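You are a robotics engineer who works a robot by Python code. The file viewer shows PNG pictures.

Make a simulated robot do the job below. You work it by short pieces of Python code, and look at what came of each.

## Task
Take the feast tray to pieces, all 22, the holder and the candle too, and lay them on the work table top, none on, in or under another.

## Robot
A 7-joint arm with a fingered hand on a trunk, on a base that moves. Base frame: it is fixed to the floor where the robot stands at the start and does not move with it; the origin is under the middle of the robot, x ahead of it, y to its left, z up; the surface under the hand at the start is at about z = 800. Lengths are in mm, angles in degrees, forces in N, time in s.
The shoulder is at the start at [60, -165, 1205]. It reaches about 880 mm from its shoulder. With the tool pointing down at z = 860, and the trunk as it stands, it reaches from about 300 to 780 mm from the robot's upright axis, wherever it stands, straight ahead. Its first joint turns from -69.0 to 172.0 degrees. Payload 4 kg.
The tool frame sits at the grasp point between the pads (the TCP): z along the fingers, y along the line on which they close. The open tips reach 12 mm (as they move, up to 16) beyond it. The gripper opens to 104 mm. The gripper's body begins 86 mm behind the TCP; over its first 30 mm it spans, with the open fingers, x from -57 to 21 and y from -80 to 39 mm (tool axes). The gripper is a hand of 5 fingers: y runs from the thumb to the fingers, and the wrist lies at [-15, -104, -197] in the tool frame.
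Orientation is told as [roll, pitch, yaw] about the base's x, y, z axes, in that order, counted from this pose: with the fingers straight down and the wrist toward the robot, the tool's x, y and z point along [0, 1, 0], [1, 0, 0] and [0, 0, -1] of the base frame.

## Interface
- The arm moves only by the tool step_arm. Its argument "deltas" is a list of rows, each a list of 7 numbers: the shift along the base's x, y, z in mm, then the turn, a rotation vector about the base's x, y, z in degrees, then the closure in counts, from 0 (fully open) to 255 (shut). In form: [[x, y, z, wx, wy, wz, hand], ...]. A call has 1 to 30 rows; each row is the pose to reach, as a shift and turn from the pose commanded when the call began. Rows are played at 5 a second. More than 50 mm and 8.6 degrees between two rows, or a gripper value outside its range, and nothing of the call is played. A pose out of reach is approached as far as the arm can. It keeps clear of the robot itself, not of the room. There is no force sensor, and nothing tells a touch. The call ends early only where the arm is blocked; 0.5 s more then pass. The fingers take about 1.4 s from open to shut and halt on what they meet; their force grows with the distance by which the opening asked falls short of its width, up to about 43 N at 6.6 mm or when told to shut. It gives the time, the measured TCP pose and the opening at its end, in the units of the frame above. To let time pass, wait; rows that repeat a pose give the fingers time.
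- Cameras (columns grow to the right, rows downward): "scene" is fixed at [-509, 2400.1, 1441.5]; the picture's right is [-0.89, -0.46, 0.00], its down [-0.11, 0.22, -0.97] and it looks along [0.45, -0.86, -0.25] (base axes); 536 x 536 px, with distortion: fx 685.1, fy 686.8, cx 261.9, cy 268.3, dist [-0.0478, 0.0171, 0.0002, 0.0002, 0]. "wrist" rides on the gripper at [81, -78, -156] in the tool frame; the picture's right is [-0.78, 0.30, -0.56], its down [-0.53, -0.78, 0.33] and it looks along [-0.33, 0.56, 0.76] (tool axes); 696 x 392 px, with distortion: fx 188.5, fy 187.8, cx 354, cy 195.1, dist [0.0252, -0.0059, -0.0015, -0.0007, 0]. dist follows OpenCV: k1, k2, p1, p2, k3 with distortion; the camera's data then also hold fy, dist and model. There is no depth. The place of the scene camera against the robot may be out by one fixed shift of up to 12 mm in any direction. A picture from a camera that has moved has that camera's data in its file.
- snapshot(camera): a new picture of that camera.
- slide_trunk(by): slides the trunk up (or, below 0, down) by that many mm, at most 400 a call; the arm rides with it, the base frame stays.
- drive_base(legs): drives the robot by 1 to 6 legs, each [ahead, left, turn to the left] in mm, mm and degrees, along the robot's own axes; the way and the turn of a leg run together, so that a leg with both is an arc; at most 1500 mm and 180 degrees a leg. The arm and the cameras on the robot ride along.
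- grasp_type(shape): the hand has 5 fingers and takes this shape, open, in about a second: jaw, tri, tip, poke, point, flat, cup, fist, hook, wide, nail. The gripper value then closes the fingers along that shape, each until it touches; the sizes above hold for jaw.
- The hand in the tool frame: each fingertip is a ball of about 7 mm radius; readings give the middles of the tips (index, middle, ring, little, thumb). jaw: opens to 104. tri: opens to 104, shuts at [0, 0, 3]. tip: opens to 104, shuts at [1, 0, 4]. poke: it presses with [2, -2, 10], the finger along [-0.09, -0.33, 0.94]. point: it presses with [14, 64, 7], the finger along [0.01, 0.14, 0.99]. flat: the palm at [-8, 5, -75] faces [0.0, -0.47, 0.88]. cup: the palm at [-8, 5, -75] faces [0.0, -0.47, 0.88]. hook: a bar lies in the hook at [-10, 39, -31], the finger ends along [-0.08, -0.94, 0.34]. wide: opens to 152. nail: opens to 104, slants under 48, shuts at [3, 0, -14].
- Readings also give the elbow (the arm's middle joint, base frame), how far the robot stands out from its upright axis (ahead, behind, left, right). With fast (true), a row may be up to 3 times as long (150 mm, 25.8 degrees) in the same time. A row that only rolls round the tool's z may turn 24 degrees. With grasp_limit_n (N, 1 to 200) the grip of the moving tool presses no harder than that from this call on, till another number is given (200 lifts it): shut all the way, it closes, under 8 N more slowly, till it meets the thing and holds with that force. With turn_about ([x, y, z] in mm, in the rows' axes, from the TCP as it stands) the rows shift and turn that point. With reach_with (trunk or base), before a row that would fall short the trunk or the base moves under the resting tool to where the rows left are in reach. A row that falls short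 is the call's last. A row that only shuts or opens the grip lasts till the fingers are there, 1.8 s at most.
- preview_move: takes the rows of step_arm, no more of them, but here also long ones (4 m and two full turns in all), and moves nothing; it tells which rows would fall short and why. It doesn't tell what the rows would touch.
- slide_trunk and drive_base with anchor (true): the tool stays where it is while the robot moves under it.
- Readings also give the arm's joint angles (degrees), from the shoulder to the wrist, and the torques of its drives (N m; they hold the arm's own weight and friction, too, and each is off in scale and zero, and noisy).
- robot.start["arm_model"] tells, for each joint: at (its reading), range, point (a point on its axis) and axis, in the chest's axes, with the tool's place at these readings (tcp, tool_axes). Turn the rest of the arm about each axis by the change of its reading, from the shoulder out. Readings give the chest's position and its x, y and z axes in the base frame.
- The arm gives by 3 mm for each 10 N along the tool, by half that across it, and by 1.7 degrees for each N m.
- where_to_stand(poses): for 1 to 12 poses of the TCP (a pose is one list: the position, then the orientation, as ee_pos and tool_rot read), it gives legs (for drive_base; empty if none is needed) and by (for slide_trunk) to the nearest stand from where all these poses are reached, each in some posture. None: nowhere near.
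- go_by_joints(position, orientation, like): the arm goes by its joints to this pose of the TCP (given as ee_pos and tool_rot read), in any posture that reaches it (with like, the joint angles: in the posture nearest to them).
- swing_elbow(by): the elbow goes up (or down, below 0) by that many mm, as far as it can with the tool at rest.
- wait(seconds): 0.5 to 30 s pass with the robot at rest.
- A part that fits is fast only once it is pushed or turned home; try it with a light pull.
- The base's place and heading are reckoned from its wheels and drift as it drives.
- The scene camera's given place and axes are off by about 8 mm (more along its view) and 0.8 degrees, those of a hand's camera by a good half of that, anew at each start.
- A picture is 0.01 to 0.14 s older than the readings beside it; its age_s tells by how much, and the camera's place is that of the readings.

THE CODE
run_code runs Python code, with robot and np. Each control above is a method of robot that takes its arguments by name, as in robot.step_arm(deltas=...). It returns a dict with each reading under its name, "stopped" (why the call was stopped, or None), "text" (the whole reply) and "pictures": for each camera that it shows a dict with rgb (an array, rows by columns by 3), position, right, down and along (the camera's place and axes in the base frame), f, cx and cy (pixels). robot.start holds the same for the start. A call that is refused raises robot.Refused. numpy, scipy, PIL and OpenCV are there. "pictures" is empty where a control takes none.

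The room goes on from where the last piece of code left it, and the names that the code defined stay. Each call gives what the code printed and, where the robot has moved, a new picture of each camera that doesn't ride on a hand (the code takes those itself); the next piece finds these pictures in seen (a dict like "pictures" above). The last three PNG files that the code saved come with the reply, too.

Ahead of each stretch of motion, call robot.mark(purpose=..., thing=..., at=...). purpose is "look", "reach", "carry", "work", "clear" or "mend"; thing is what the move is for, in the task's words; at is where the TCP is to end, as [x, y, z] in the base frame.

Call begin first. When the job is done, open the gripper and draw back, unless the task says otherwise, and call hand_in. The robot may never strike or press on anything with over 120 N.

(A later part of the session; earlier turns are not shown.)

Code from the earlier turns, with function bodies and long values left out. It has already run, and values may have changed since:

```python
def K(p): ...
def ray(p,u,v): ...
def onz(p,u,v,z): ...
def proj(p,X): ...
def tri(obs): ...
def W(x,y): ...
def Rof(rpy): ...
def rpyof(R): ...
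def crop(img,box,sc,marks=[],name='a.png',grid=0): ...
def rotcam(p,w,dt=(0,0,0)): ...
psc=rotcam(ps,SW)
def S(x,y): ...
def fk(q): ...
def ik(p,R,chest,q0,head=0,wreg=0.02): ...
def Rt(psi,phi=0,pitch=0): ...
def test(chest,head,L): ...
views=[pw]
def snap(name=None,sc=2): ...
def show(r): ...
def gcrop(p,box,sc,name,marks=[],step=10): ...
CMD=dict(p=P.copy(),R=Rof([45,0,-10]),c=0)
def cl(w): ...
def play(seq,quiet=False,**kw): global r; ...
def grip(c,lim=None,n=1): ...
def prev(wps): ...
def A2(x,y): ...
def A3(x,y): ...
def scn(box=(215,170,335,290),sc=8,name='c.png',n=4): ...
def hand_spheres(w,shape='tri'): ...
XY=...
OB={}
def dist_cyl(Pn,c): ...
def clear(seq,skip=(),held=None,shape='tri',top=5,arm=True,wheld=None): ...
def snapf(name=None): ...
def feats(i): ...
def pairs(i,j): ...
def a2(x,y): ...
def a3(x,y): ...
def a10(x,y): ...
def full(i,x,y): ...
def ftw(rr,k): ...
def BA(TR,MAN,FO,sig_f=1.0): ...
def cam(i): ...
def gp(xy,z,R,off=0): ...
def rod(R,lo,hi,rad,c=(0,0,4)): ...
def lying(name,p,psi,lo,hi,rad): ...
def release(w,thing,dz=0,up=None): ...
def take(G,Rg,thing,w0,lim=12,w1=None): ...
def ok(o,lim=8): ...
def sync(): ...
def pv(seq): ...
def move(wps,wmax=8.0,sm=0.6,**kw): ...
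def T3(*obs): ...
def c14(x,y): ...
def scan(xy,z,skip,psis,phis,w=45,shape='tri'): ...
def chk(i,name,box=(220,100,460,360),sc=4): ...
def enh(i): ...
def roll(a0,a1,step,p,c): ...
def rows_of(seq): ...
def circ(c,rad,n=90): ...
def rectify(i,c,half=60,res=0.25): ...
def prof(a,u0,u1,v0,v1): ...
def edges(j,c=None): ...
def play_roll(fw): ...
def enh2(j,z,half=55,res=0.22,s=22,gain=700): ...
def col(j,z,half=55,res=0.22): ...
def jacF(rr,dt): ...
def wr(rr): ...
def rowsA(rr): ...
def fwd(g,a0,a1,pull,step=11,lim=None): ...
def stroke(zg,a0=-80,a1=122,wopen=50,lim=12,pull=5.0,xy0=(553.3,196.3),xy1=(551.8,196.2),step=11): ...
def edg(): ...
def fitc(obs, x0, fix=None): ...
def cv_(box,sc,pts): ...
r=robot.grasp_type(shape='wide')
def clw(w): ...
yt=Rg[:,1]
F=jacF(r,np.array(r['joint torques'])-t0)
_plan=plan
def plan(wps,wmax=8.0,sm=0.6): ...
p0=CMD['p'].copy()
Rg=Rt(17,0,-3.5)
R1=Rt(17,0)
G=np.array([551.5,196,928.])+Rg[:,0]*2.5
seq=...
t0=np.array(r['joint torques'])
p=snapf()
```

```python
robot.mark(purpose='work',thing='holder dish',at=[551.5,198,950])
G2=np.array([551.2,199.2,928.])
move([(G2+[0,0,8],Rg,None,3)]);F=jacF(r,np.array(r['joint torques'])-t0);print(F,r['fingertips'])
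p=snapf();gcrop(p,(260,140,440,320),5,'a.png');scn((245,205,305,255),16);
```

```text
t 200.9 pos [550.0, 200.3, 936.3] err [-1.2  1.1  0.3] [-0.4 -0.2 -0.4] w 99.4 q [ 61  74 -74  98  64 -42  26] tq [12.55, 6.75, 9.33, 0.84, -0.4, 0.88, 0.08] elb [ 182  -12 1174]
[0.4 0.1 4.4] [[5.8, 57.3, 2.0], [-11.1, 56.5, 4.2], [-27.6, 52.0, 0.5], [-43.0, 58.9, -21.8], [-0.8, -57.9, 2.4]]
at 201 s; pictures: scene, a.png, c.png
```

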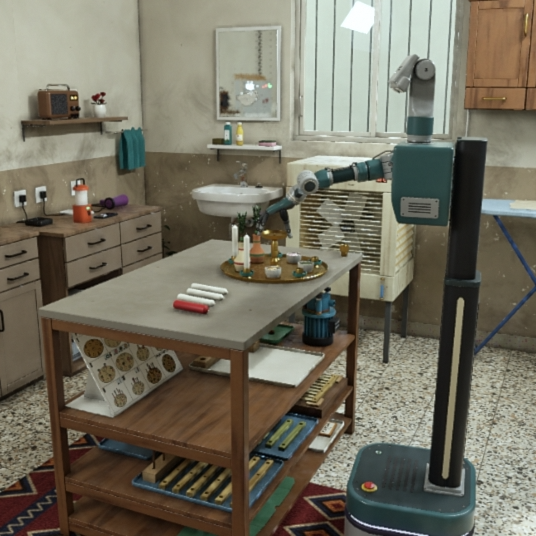

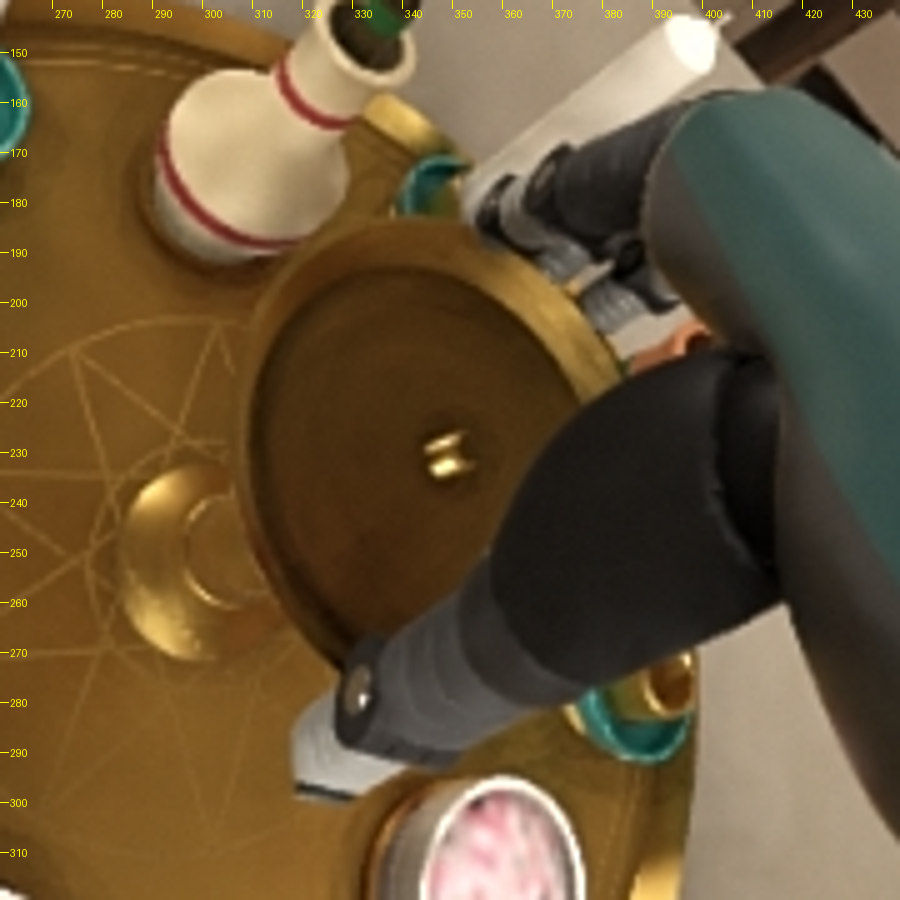

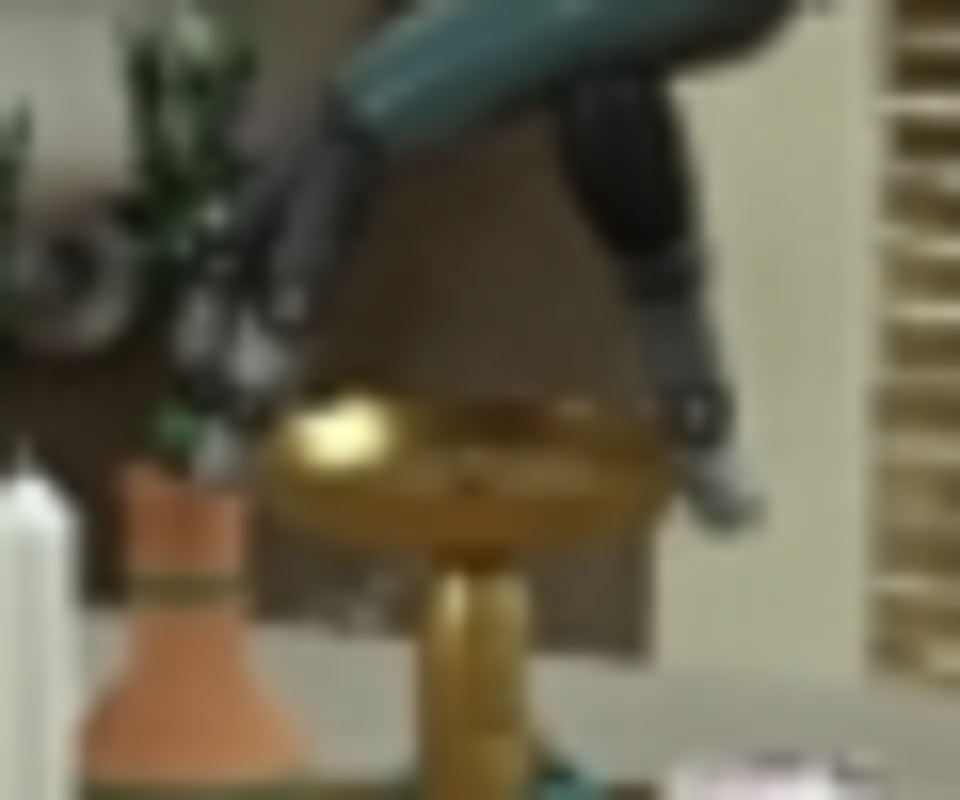

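```python
del OB['dish'];OB['stem']=[(*XY['c'],12,800,924),(*XY['c'],4,800,938),(*XY['c'],16,800,845),(*XY['c'],27,800,820)]
Rp=Rt(-20,0,-1.2);PL=np.array([512,-115,811.5])
wps=[(G2+[0,0,18],Rg,None,5),(G2+[0,0,34],Rg,None,12),([520,110,962],Rt(8,0,-3.5),None,28),([508,-60,900],Rt(-12,0,-3),None,32),(PL+[0,0,35],Rp,None,28),(PL+[0,0,8],Rp,None,14),(PL,Rp,None,4)]
held=np.array([[42*np.cos(t),42*np.sin(t),0,9] for t in np.linspace(0,6.28,16)])
ok(clear(plan(wps)[3:],held=held,wheld=100,shape='jaw',top=6),5)
robot.mark(purpose='carry',thing='holder dish',at=PL.tolist())
move(wps);print(r['fingertips'])
p=snapf('a.png');scn((280,220,370,280),12);
```

```text
18 rows [('table', (-2, 17)), ('sp2', (14, 1)), ('stem', (17, 2)), ('sp1', (36, 0)), ('socket', (41, 17)), ('v2', (61, 1))] jm 43
t 206.3 pos [511.8, -115.8, 810.7] err [-0.2 -0.8 -0.8] [-0.4  0.  -0.3] w 94.1 q [ 47  77 -81  60  82 -21  24] tq [8.97, 13.34, 6.25, -1.9, -0.23, 0.75, 0.04] elb [ 152  -28 1164]
[[5.4, 56.2, 4.1], [-11.2, 54.7, 3.8], [-28.1, 52.5, 1.3], [-43.0, 58.9, -21.8], [0.7, -57.4, 1.0]]
at 206 s; pictures: scene, a.png, c.png
```

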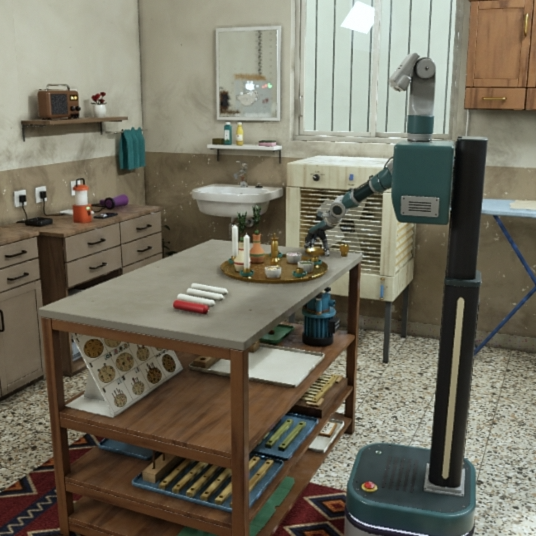

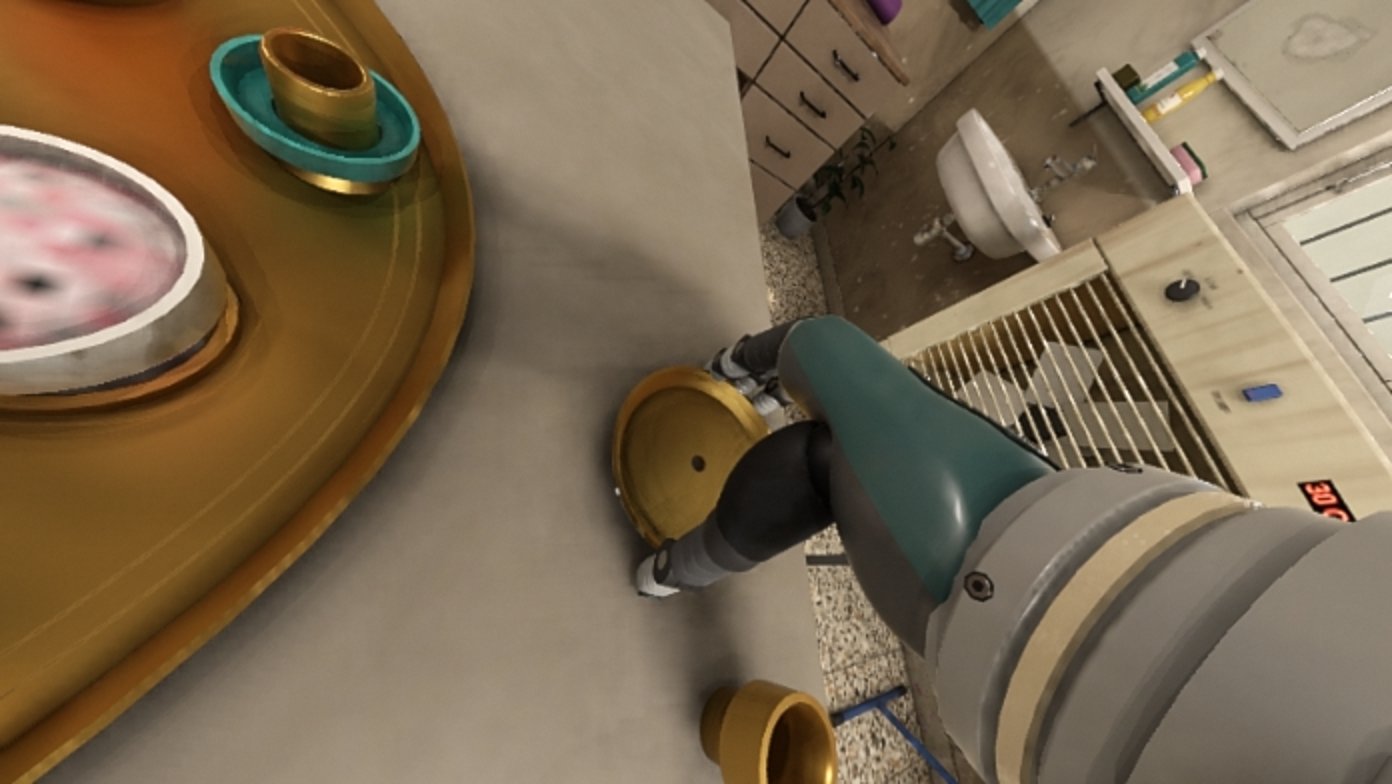

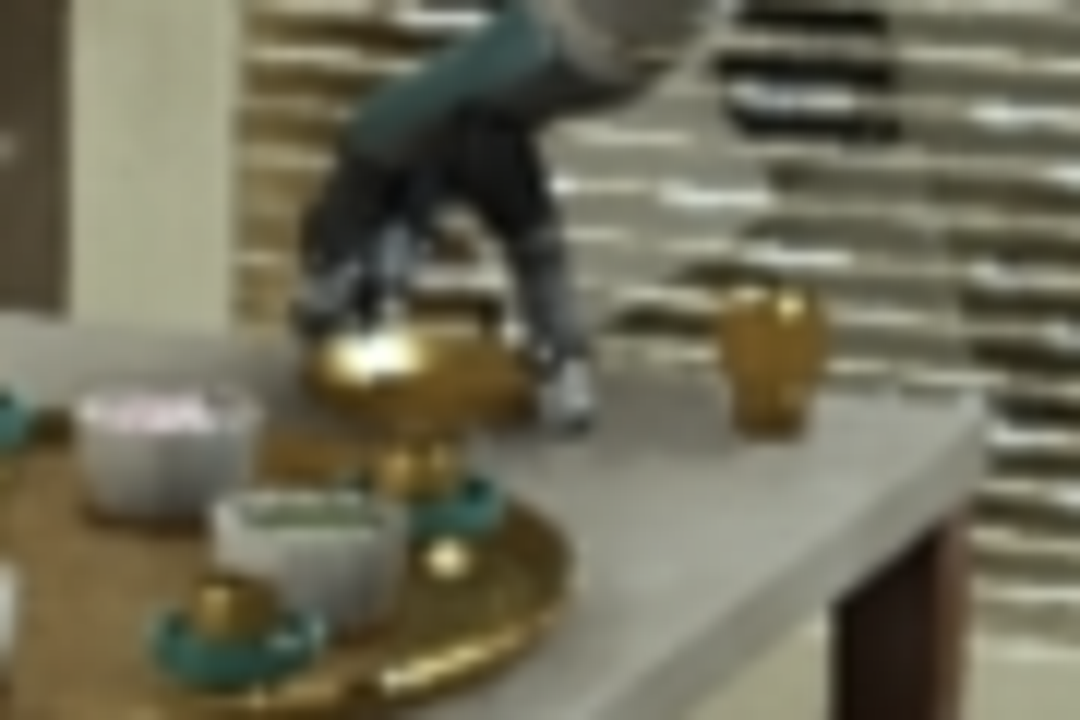

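```python
robot.mark(purpose='clear',thing='holder dish',at=[515,-105,880])
play([(PL+[0,0,-1],Rp,CMD['c']),(PL+[0,0,-1],Rp,clw(116))])
OB['dish']=[(511,-118,51,800,813)]
print('A');scan(XY['A'],912,['cA'],[-55,-40,-25,-10],[42])
print('E');scan(XY['E'],920,['cE','sp1','sp2'],[-60,-45,-30,-15,0],[35,45])
print('sp2');scan(XY['v2'],926,['sp2','v2'],[-45,-30,-15],[50,60])
print('sp1');scan(XY['v1'],926,['sp1','v1','sp2'],[-75,-60,-45,-15,0,15],[50,60])
```

```text
t 208.0 pos [513.3, -114.6, 811.1] err [1.3 0.4 0.6] [-0.4  0.  -0.3] w 116.9 q [ 47  77 -81  60  82 -21  24] tq [9.24, 12.97, 6.38, -1.97, -0.13, 0.78, 0.02] elb [ 152  -28 1164]
A
-55 42 [(28, 'sp1'), (39, 'v1')] [ 32  41 -44 105   2 -78 125] 0.0 [ 205.  108. 1011.]
-40 42 [(18, 'sp1'), (31, 'v1')] [ 28  46 -38 105  12 -62 110] 0.0 [ 184.   84. 1016.]
-25 42 [(12, 'sp1'), (24, 'v1')] [ 31  52 -41 101  28 -46  95] 0.0 [ 184.   57. 1047.]
-10 42 [(4, 'sp1'), (23, 'v1')] [ 45  59 -58  94  54 -30  73] 0.0 [ 203.   37. 1100.]
E
-60 35 [(12, 'v2'), (36, 'v1')] [ 54  46 -55  73  22 -62 113] 0.0 [ 261.   99. 1090.]
-45 35 [(12, 'v2'), (38, 'v1')] [ 53  50 -55  71  34 -48  95] 0.0 [ 249.   80. 1097.]
-30 35 [(19, 'v2'), (42, 'v1')] [ 58  53 -62  65  57 -36  70] 0.0 [ 250.   70. 1118.]
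-15 35 [(27, 'v2'), (47, 'v1')] [ 60  50 -60  54  87 -36  28] 0.0 [ 261.   82. 1119.]
0 35 [(36, 'v2'), (53, 'v1')] [ 62  41 -46  34  98 -52  -8] 0.0 [ 290.  126. 1113.]
-60 45 [(5, 'v2'), (33, 'v1')] [ 42  45 -42  76  12 -55 117] 0.0 [ 233.   97. 1052.]
-45 45 [(5, 'v2'), (38, 'v1')] [ 42  48 -40  73  29 -41  96] 0.0 [ 224.   80. 1062.]
-30 45 [(10, 'v2'), (43, 'v1')] [ 53  54 -59  65  65 -26  67] 0.0 [ 236.   62. 1107.]
-15 45 [(16, 'v2'), (47, 'v1')] [ 53  48 -48  50  99 -36  16] 0.0 [ 252.   86. 1094.]
0 45 [(27, 'v2'), (53, 'v1')] [ 64  36 -36  19 103 -58 -19] 0.1 [ 305.  151. 1116.]
sp2
-45 50 [(57, 'stem'), (72, 'cE')] [ 24  58 -24  81  37 -32  91] 0.0 [ 157.   30. 1062.]
-30 50 [(64, 'stem'), (73, 'cE')] [ 43  66 -55  70  91 -18  46] 0.1 [ 180.   12. 1124.]
-15 50 [(66, 'cE'), (73, 'stem')] [ 40  57 -35  54 112 -40   4] 0.0 [ 202.   43. 1088.]
-45 60 [(53, 'stem'), (64, 'sD')] [ 15  46  -4  79  43 -28  73] 0.0 [ 138.   67. 1002.]
-30 60 [(64, 'stem'), (66, 'sD')] [ 28  60 -31  67 109 -20  23] 0.0 [ 165.   26. 1076.]
-15 60 [(67, 'cE'), (72, 'sD')] [ 36  51 -21  47 116 -46  -4] 0.0 [ 204.   63. 1059.]
sp1
-75 50 [(11, 'cA'), (21, 'stem')] [ 35  37 -40  93  -7 -81 137] 0.0 [ 218.  130. 1007.]
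-60 50 [(11, 'stem'), (26, 'cA')] [ 27  39 -29  96  -1 -65 121] 0.0 [187. 112. 995.]
-45 50 [(12, 'stem'), (31, 'cE')] [ 22  39 -18  94  14 -51  97] 0.0 [168. 107. 985.]
-15 50 [(12, 'cE'), (30, 'stem')] [ 51  61 -65  78  89 -19  47] 0.0 [ 211.   35. 1119.]
0 50 [(7, 'cE'), (36, 'v2')] [ 44  51 -43  63 109 -41   6] 0.0 [ 225.   68. 1078.]
15 50 [(-1, 'cE'), (41, 'v2')] [ 53  42 -37  42 111 -63 -15] 0.0 [ 268.  116. 1081.]
-75 60 [(12, 'cA'), (13, 'stem')] [ 25  32 -30  94 -21 -72 140] 0.0 [185. 146. 970.]
-60 60 [(1, 'stem'), (27, 'cA')] [ 15  15   1  96 -12 -50  98] 0.0 [135. 225. 915.]
-45 60 [(-5, 'stem'), (33, 'cE')] [ 15  23   2  93  15 -43  79] 0.0 [136. 180. 928.]
-15 60 [(12, 'cE'), (12, 'stem')] [ 35  55 -42  74 106 -21  24] 0.0 [ 192.   47. 1069.]
0 60 [(5, 'cE'), (21, 'v2')] [ 39  46 -30  57 114 -47  -2] 0.0 [ 221.   88. 1048.]
15 60 [(-5, 'cE'), (22, 'v2')] [ 55  36 -30  28 114 -71 -21] 0.0 [ 283.  143. 1079.]
at 208 s; pictures: scene
```

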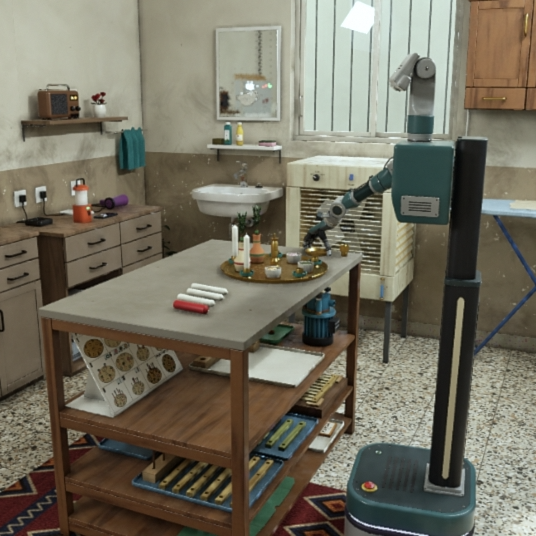

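```python
move([(PL+[0,0,25],Rp,None,18),([530,-85,900],Rt(-22,12),None,40)],quiet=True)
robot.mark(purpose='reach',thing='myrtle sprig',at=[659,134,925])
r=robot.grasp_type(shape='tip');CMD['c']=0;print(r['fingertips'],r['width'])
Rg=Rt(-25,50);G=gp((660,137),922,Rg);hz=Rg[:,2]*[1,1,0];hz/=np.linalg.norm(hz)
wps=[([590,10,945],Rt(-25,35),cl(45),40),(G-hz*38+[0,0,10],Rg,None,30)]
ok(clear(plan(wps)))
move(wps);print(r['fingertips'])
p=snapf('b.png');j=len(views)-1;gcrop(cam(j),(270,130,430,300),6,'a.png',proj(cam(j),[[660.5,137,909.5],[660.5,137,921],ftw(r,0),ftw(r,4)]));scn();
```

```text
[[0.2, 59.0, 1.6], [-8.7, -3.7, -44.9], [-24.8, -7.6, -50.7], [-37.3, -8.3, -57.5], [-0.8, -58.8, 2.8]] 99.2
9 rows [('sp2', (19, 8)), ('v2', (32, 8)), ('sD', (79, 8)), ('dish', (81, 0)), ('stem', (85, 8))] jm 43
t 213.5 pos [643.2, 101.1, 933.0] err [ 0.6  1.3 -1.6] [-0.2  0.1 -0.2] w 42.3 q [ 46  69 -60  64 127 -21  11] tq [12.6, 10.57, 7.47, 0.38, 0.16, 0.76, 0.0] elb [ 187   -5 1137]
[[0.3, 29.4, 4.0], [-8.7, -4.5, -46.9], [-24.9, -6.8, -55.1], [-35.9, -8.1, -62.2], [-0.3, -30.0, 2.5]]
at 213 s; pictures: scene, b.png, a.png, c.png
```

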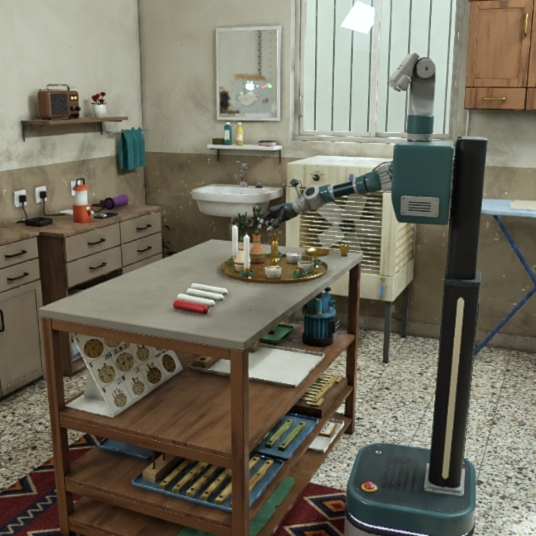

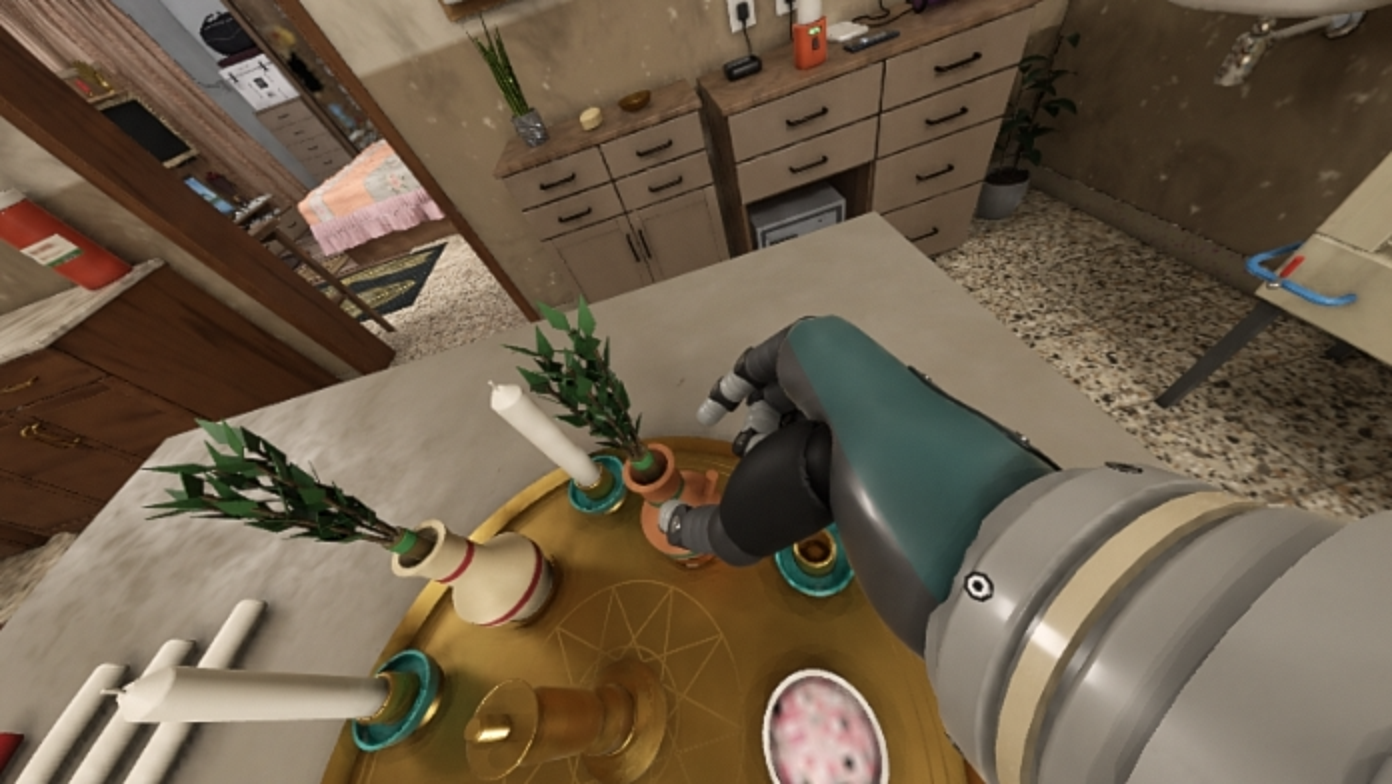

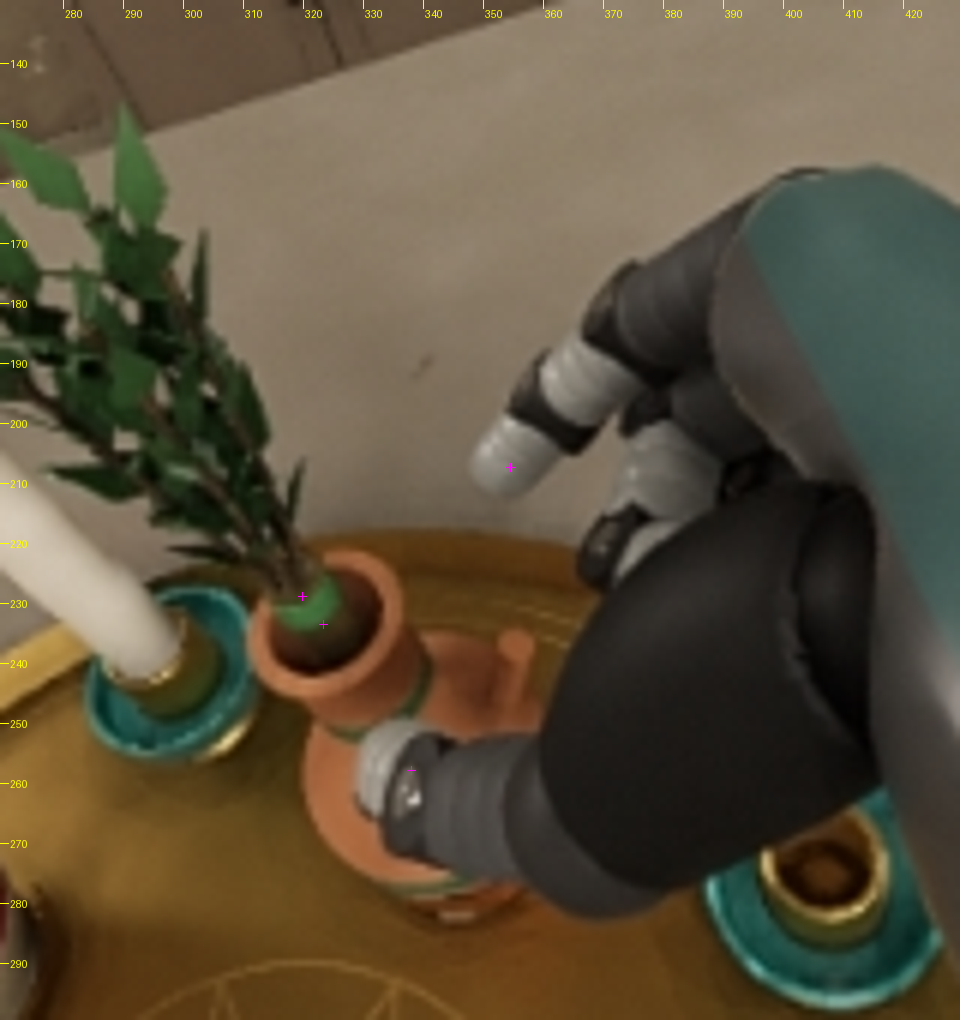

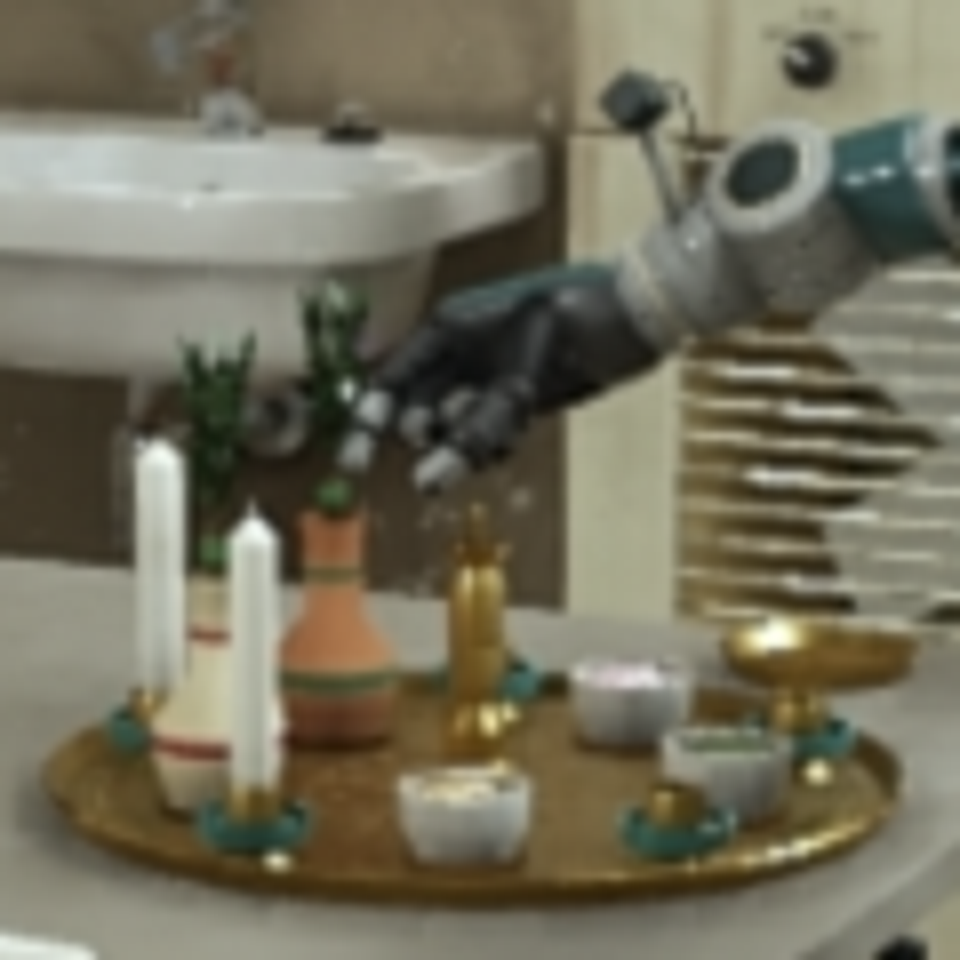

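```python
G=gp((660.5,137),922.5,Rg,1.0)
move([(G,Rg,cl(30),15)],quiet=True)
grip(255,8);print(r['fingertips'])
robot.mark(purpose='work',thing='myrtle sprig',at=(G+[0,0,100]).round().tolist())
move([(G+[0,0,8],Rg,255,6),(G+[0,0,30],Rg,255,14)]);print(r['fingertips'])
p=snapf();gcrop(p,(280,140,430,300),5,'a.png');scn();
```

```text
t 216.5 pos [659.1, 133.4, 925.5] err [0.3 0.1 0.4] [-0.2  0.1 -0.2] w 5.4 q [ 52  66 -68  64 124 -18  17] tq [12.69, 9.05, 7.57, 0.26, 0.14, 0.82, 0.03] elb [ 204   11 1135]
[[2.4, 4.9, 2.9], [-9.4, -3.1, -49.3], [-24.8, -7.1, -57.4], [-36.1, -7.9, -63.1], [1.0, -7.1, 1.7]]
t 218.0 pos [659.0, 133.7, 956.3] err [0.2 0.4 1.2] [-0.3  0.1 -0.2] w 4.3 q [ 57  68 -72  68 118 -19  24] tq [13.23, 8.01, 7.61, -0.2, 0.1, 0.8, -0.01] elb [ 202    2 1151]
[[2.4, 4.9, 2.9], [-9.3, -3.3, -55.0], [-24.6, -4.5, -61.7], [-36.1, -6.5, -68.0], [0.5, -6.9, 1.6]]
at 218 s; pictures: scene, a.png, c.png
```

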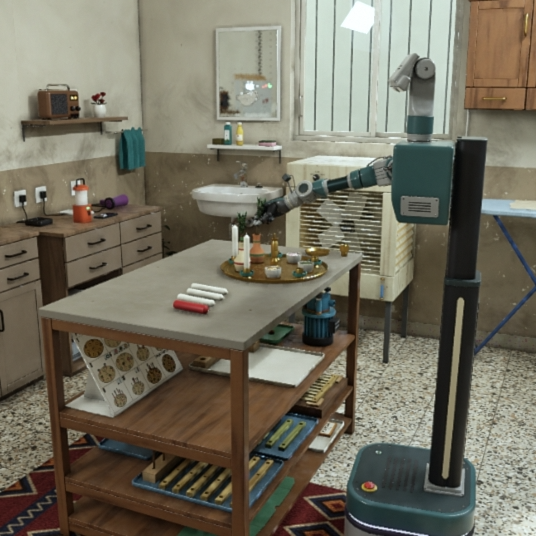

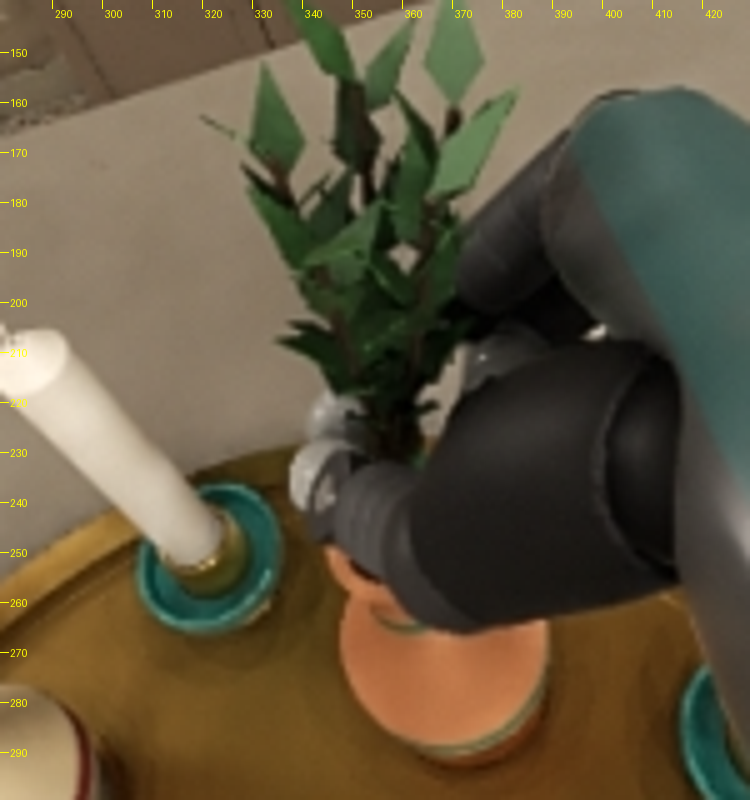

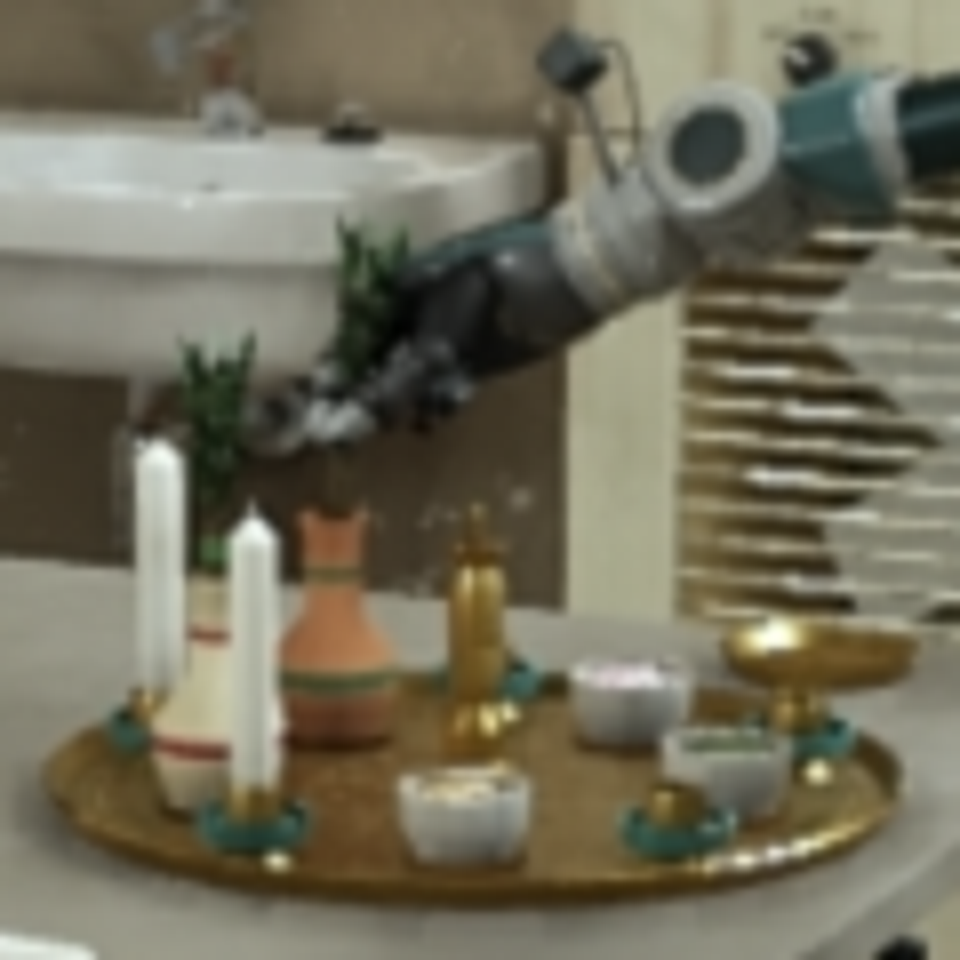

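```python
robot.mark(purpose='mend',thing='myrtle sprig',at=G.round().tolist())
move([(G+[0,0,8],Rg,255,14),(G+[0,0,1],Rg,255,6)],quiet=True)
r=robot.grasp_type(shape='tri');CMD['c']=0;print(r['fingertips'],r['width'],r['ee_pos'])
p=snapf();j=len(views)-1;gcrop(cam(j),(270,130,430,300),6,'a.png',proj(cam(j),[[660.5,137,909.5],[660.5,137,921],ftw(r,0),ftw(r,1),ftw(r,4)]));scn();
```

```text
[[7.9, 55.2, 4.5], [-8.7, 57.7, 4.7], [-24.5, -8.5, -56.2], [-35.4, -7.9, -61.5], [-0.2, -57.5, 2.3]] 96.9 [658.5, 133.1, 926.4]
at 220 s; pictures: scene, a.png, c.png
```

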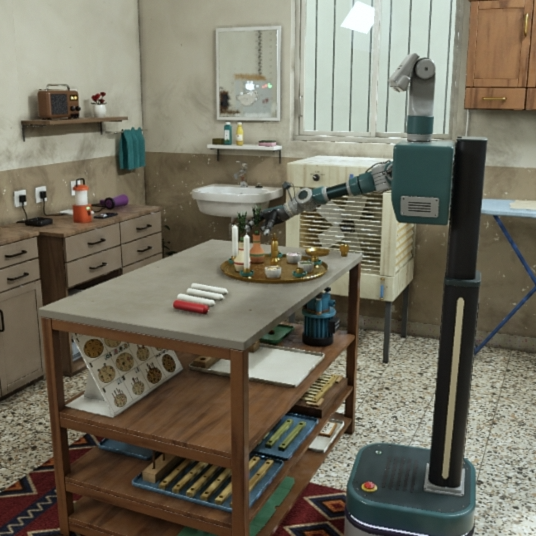

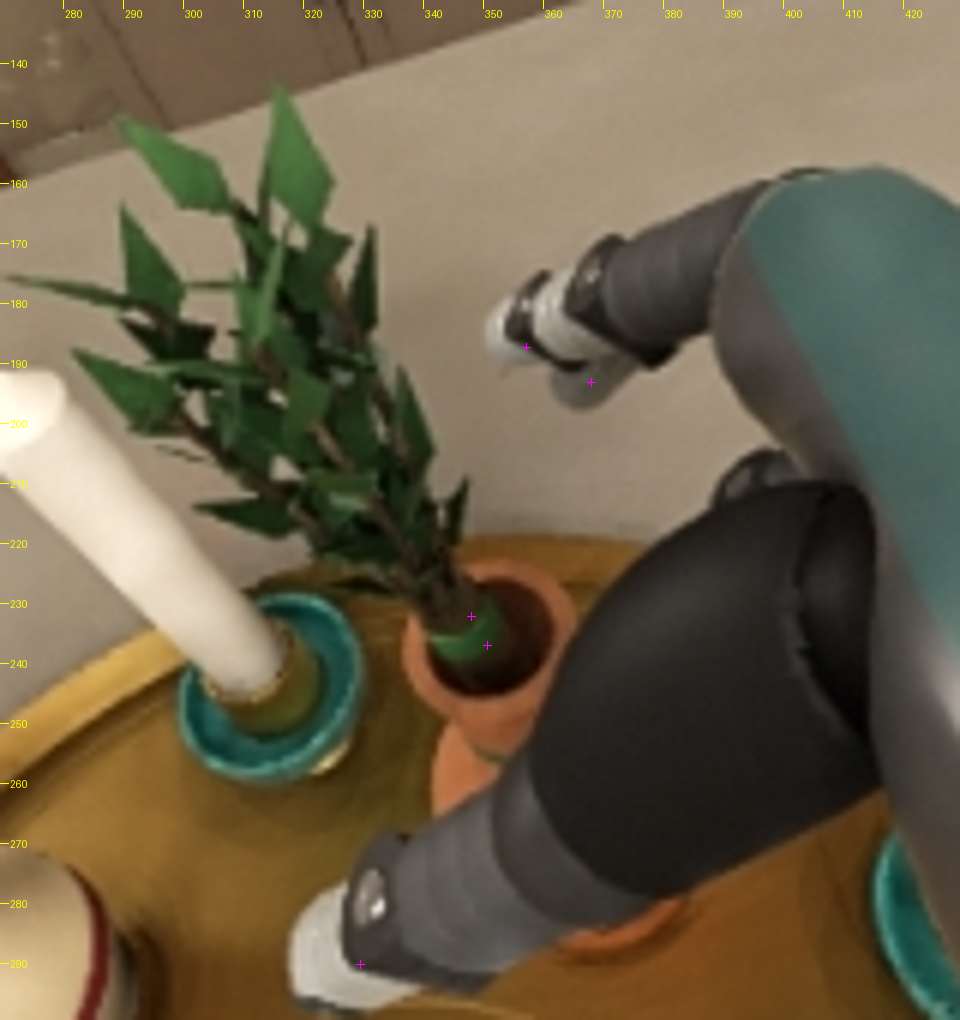

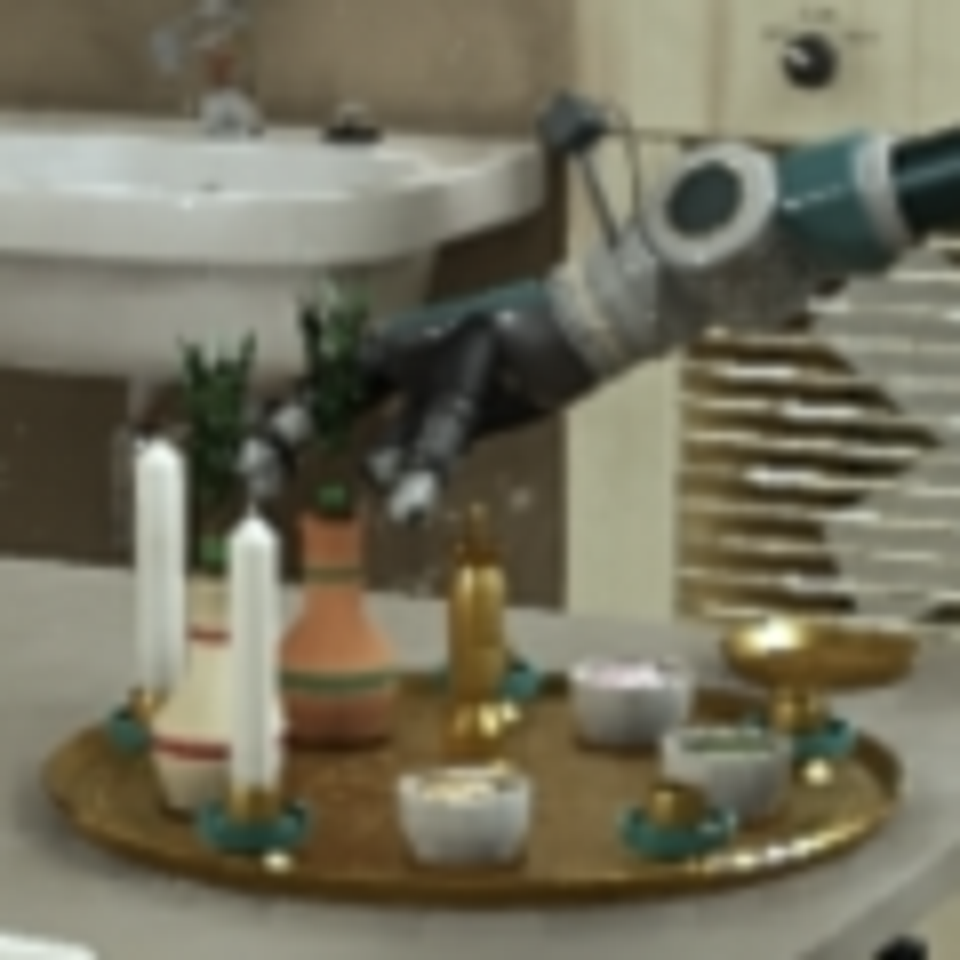

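```python
G=gp((660.5,137),928.5,Rg,1.8)
robot.mark(purpose='reach',thing='myrtle sprig',at=G.round().tolist())
play([(G,Rg,cl(80)),(G,Rg,cl(55)),(G,Rg,cl(32))],quiet=True)
grip(255,7);print(r['fingertips'])
p=snapf();gcrop(p,(280,140,430,300),5,'b.png')
robot.mark(purpose='work',thing='myrtle sprig',at=(G+[0,0,100]).round().tolist())
move([(G+[0,0,8],Rg,255,6),(G+[0,0,40],Rg,255,16)]);print(r['fingertips'])
p=snapf();gcrop(p,(280,140,430,300),5,'a.png');scn();
```

```text
t 224.3 pos [658.4, 132.3, 931.9] err [-0.  -0.3  0.8] [-0.2  0.2 -0.1] w 6.9 q [ 52  66 -68  65 122 -18  18] tq [13.38, 9.39, 7.67, 0.83, 0.14, 0.83, 0.02] elb [ 202    9 1140]
[[8.4, 9.0, 3.5], [-9.5, 7.6, 4.9], [-25.0, -6.7, -56.5], [-35.4, -7.9, -61.5], [-0.2, -15.1, 2.8]]
t 225.6 pos [658.5, 131.5, 969.7] err [ 0.1 -1.1 -1.4] [-0.2  0.2 -0.1] w 5.1 q [ 58  69 -72  69 116 -20  28] tq [12.48, 7.88, 8.33, -0.04, 0.23, 0.87, -0.04] elb [ 200    0 1159]
[[8.6, 8.9, 4.0], [-8.9, 6.7, 2.9], [-25.1, -6.5, -64.1], [-37.3, -6.2, -70.0], [0.4, -13.0, 3.0]]
at 226 s; pictures: scene, b.png, a.png, c.png
```

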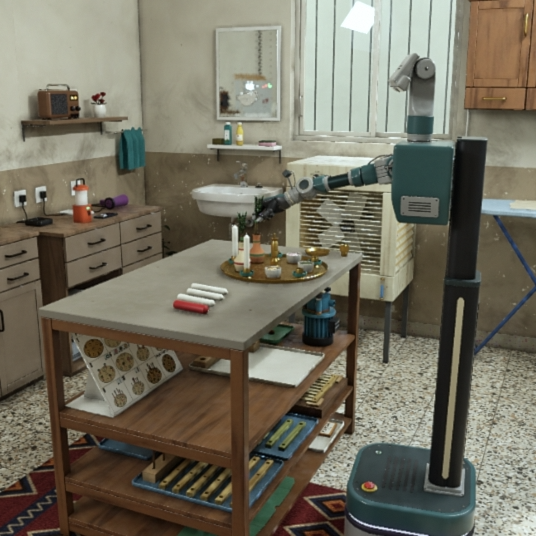

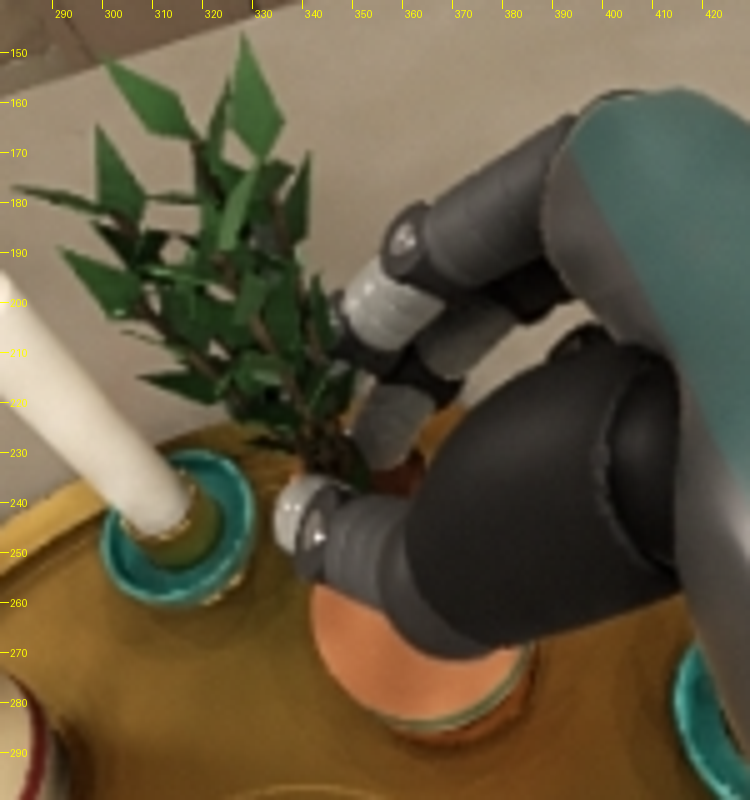

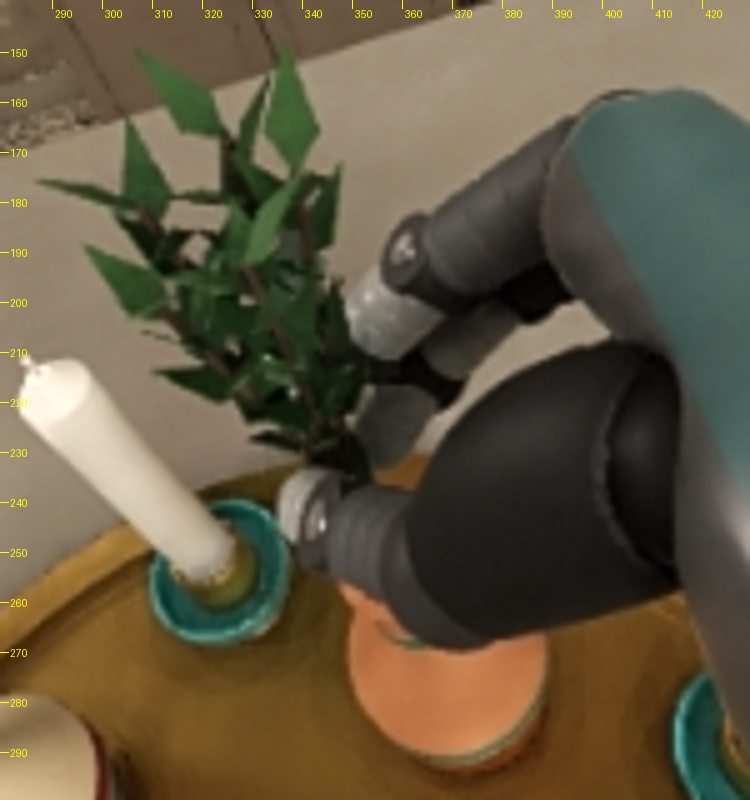

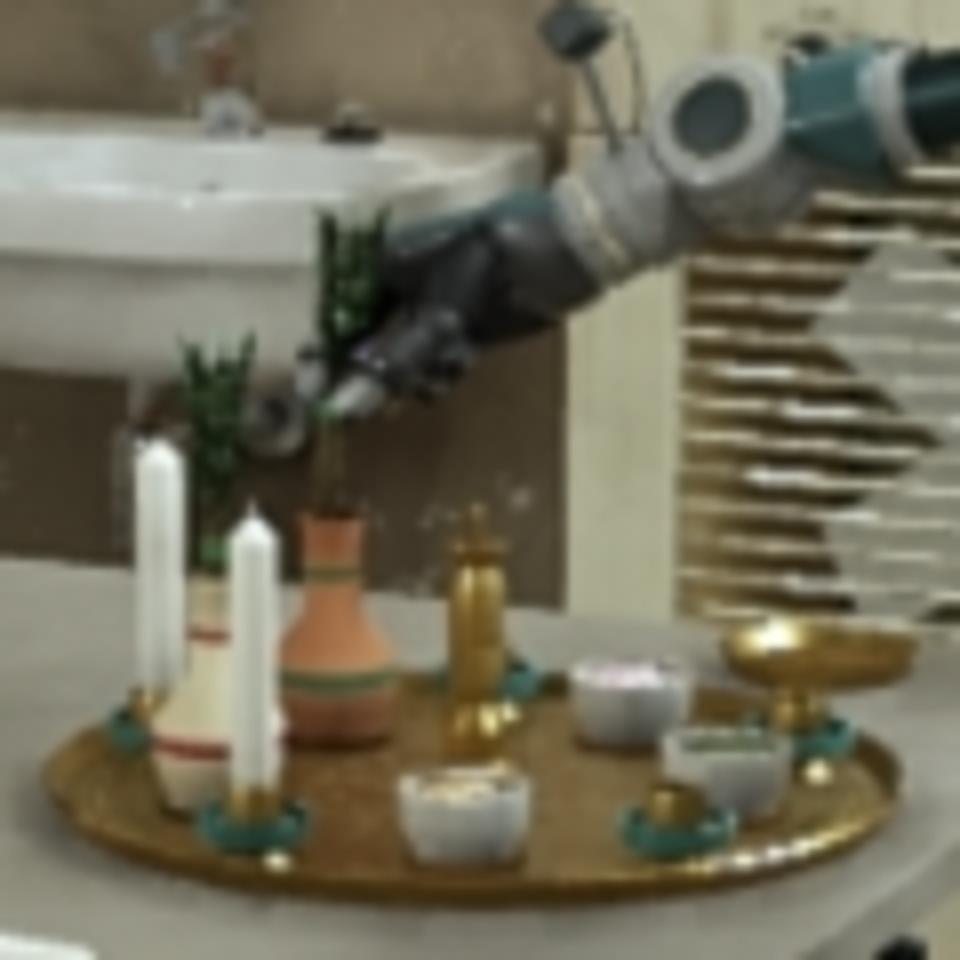

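```python
move([(G+[0,0,118],Rg,255,24)]);print(r['fingertips'])
p=snapf();gcrop(p,(280,140,430,300),5,'a.png');scn((225,165,305,265),10);
print((proj(psc,np.array(r['ee_pos'])+np.array([[0,0,0],[0,0,-100],[0,0,100]]))-[225,165]+.5)*10)
```

```text
t 227.0 pos [658.7, 133.5, 1049.1] err [0.3 0.9 0. ] [-0.3  0.1 -0.1] w 4.6 q [ 70  73 -76  74 106 -26  41] tq [12.63, 5.63, 8.61, 0.16, 0.11, 0.94, 0.0] elb [ 191  -10 1189]
[[8.5, 7.3, 3.8], [-9.5, 7.9, 3.1], [-24.6, -4.0, -65.5], [-36.2, -6.1, -71.0], [0.3, -12.0, 3.3]]
[[302.37355382 338.28679628]
 [302.16787235 601.30501049]
 [302.59744993  70.37592552]]
at 227 s; pictures: scene, a.png, c.png
```

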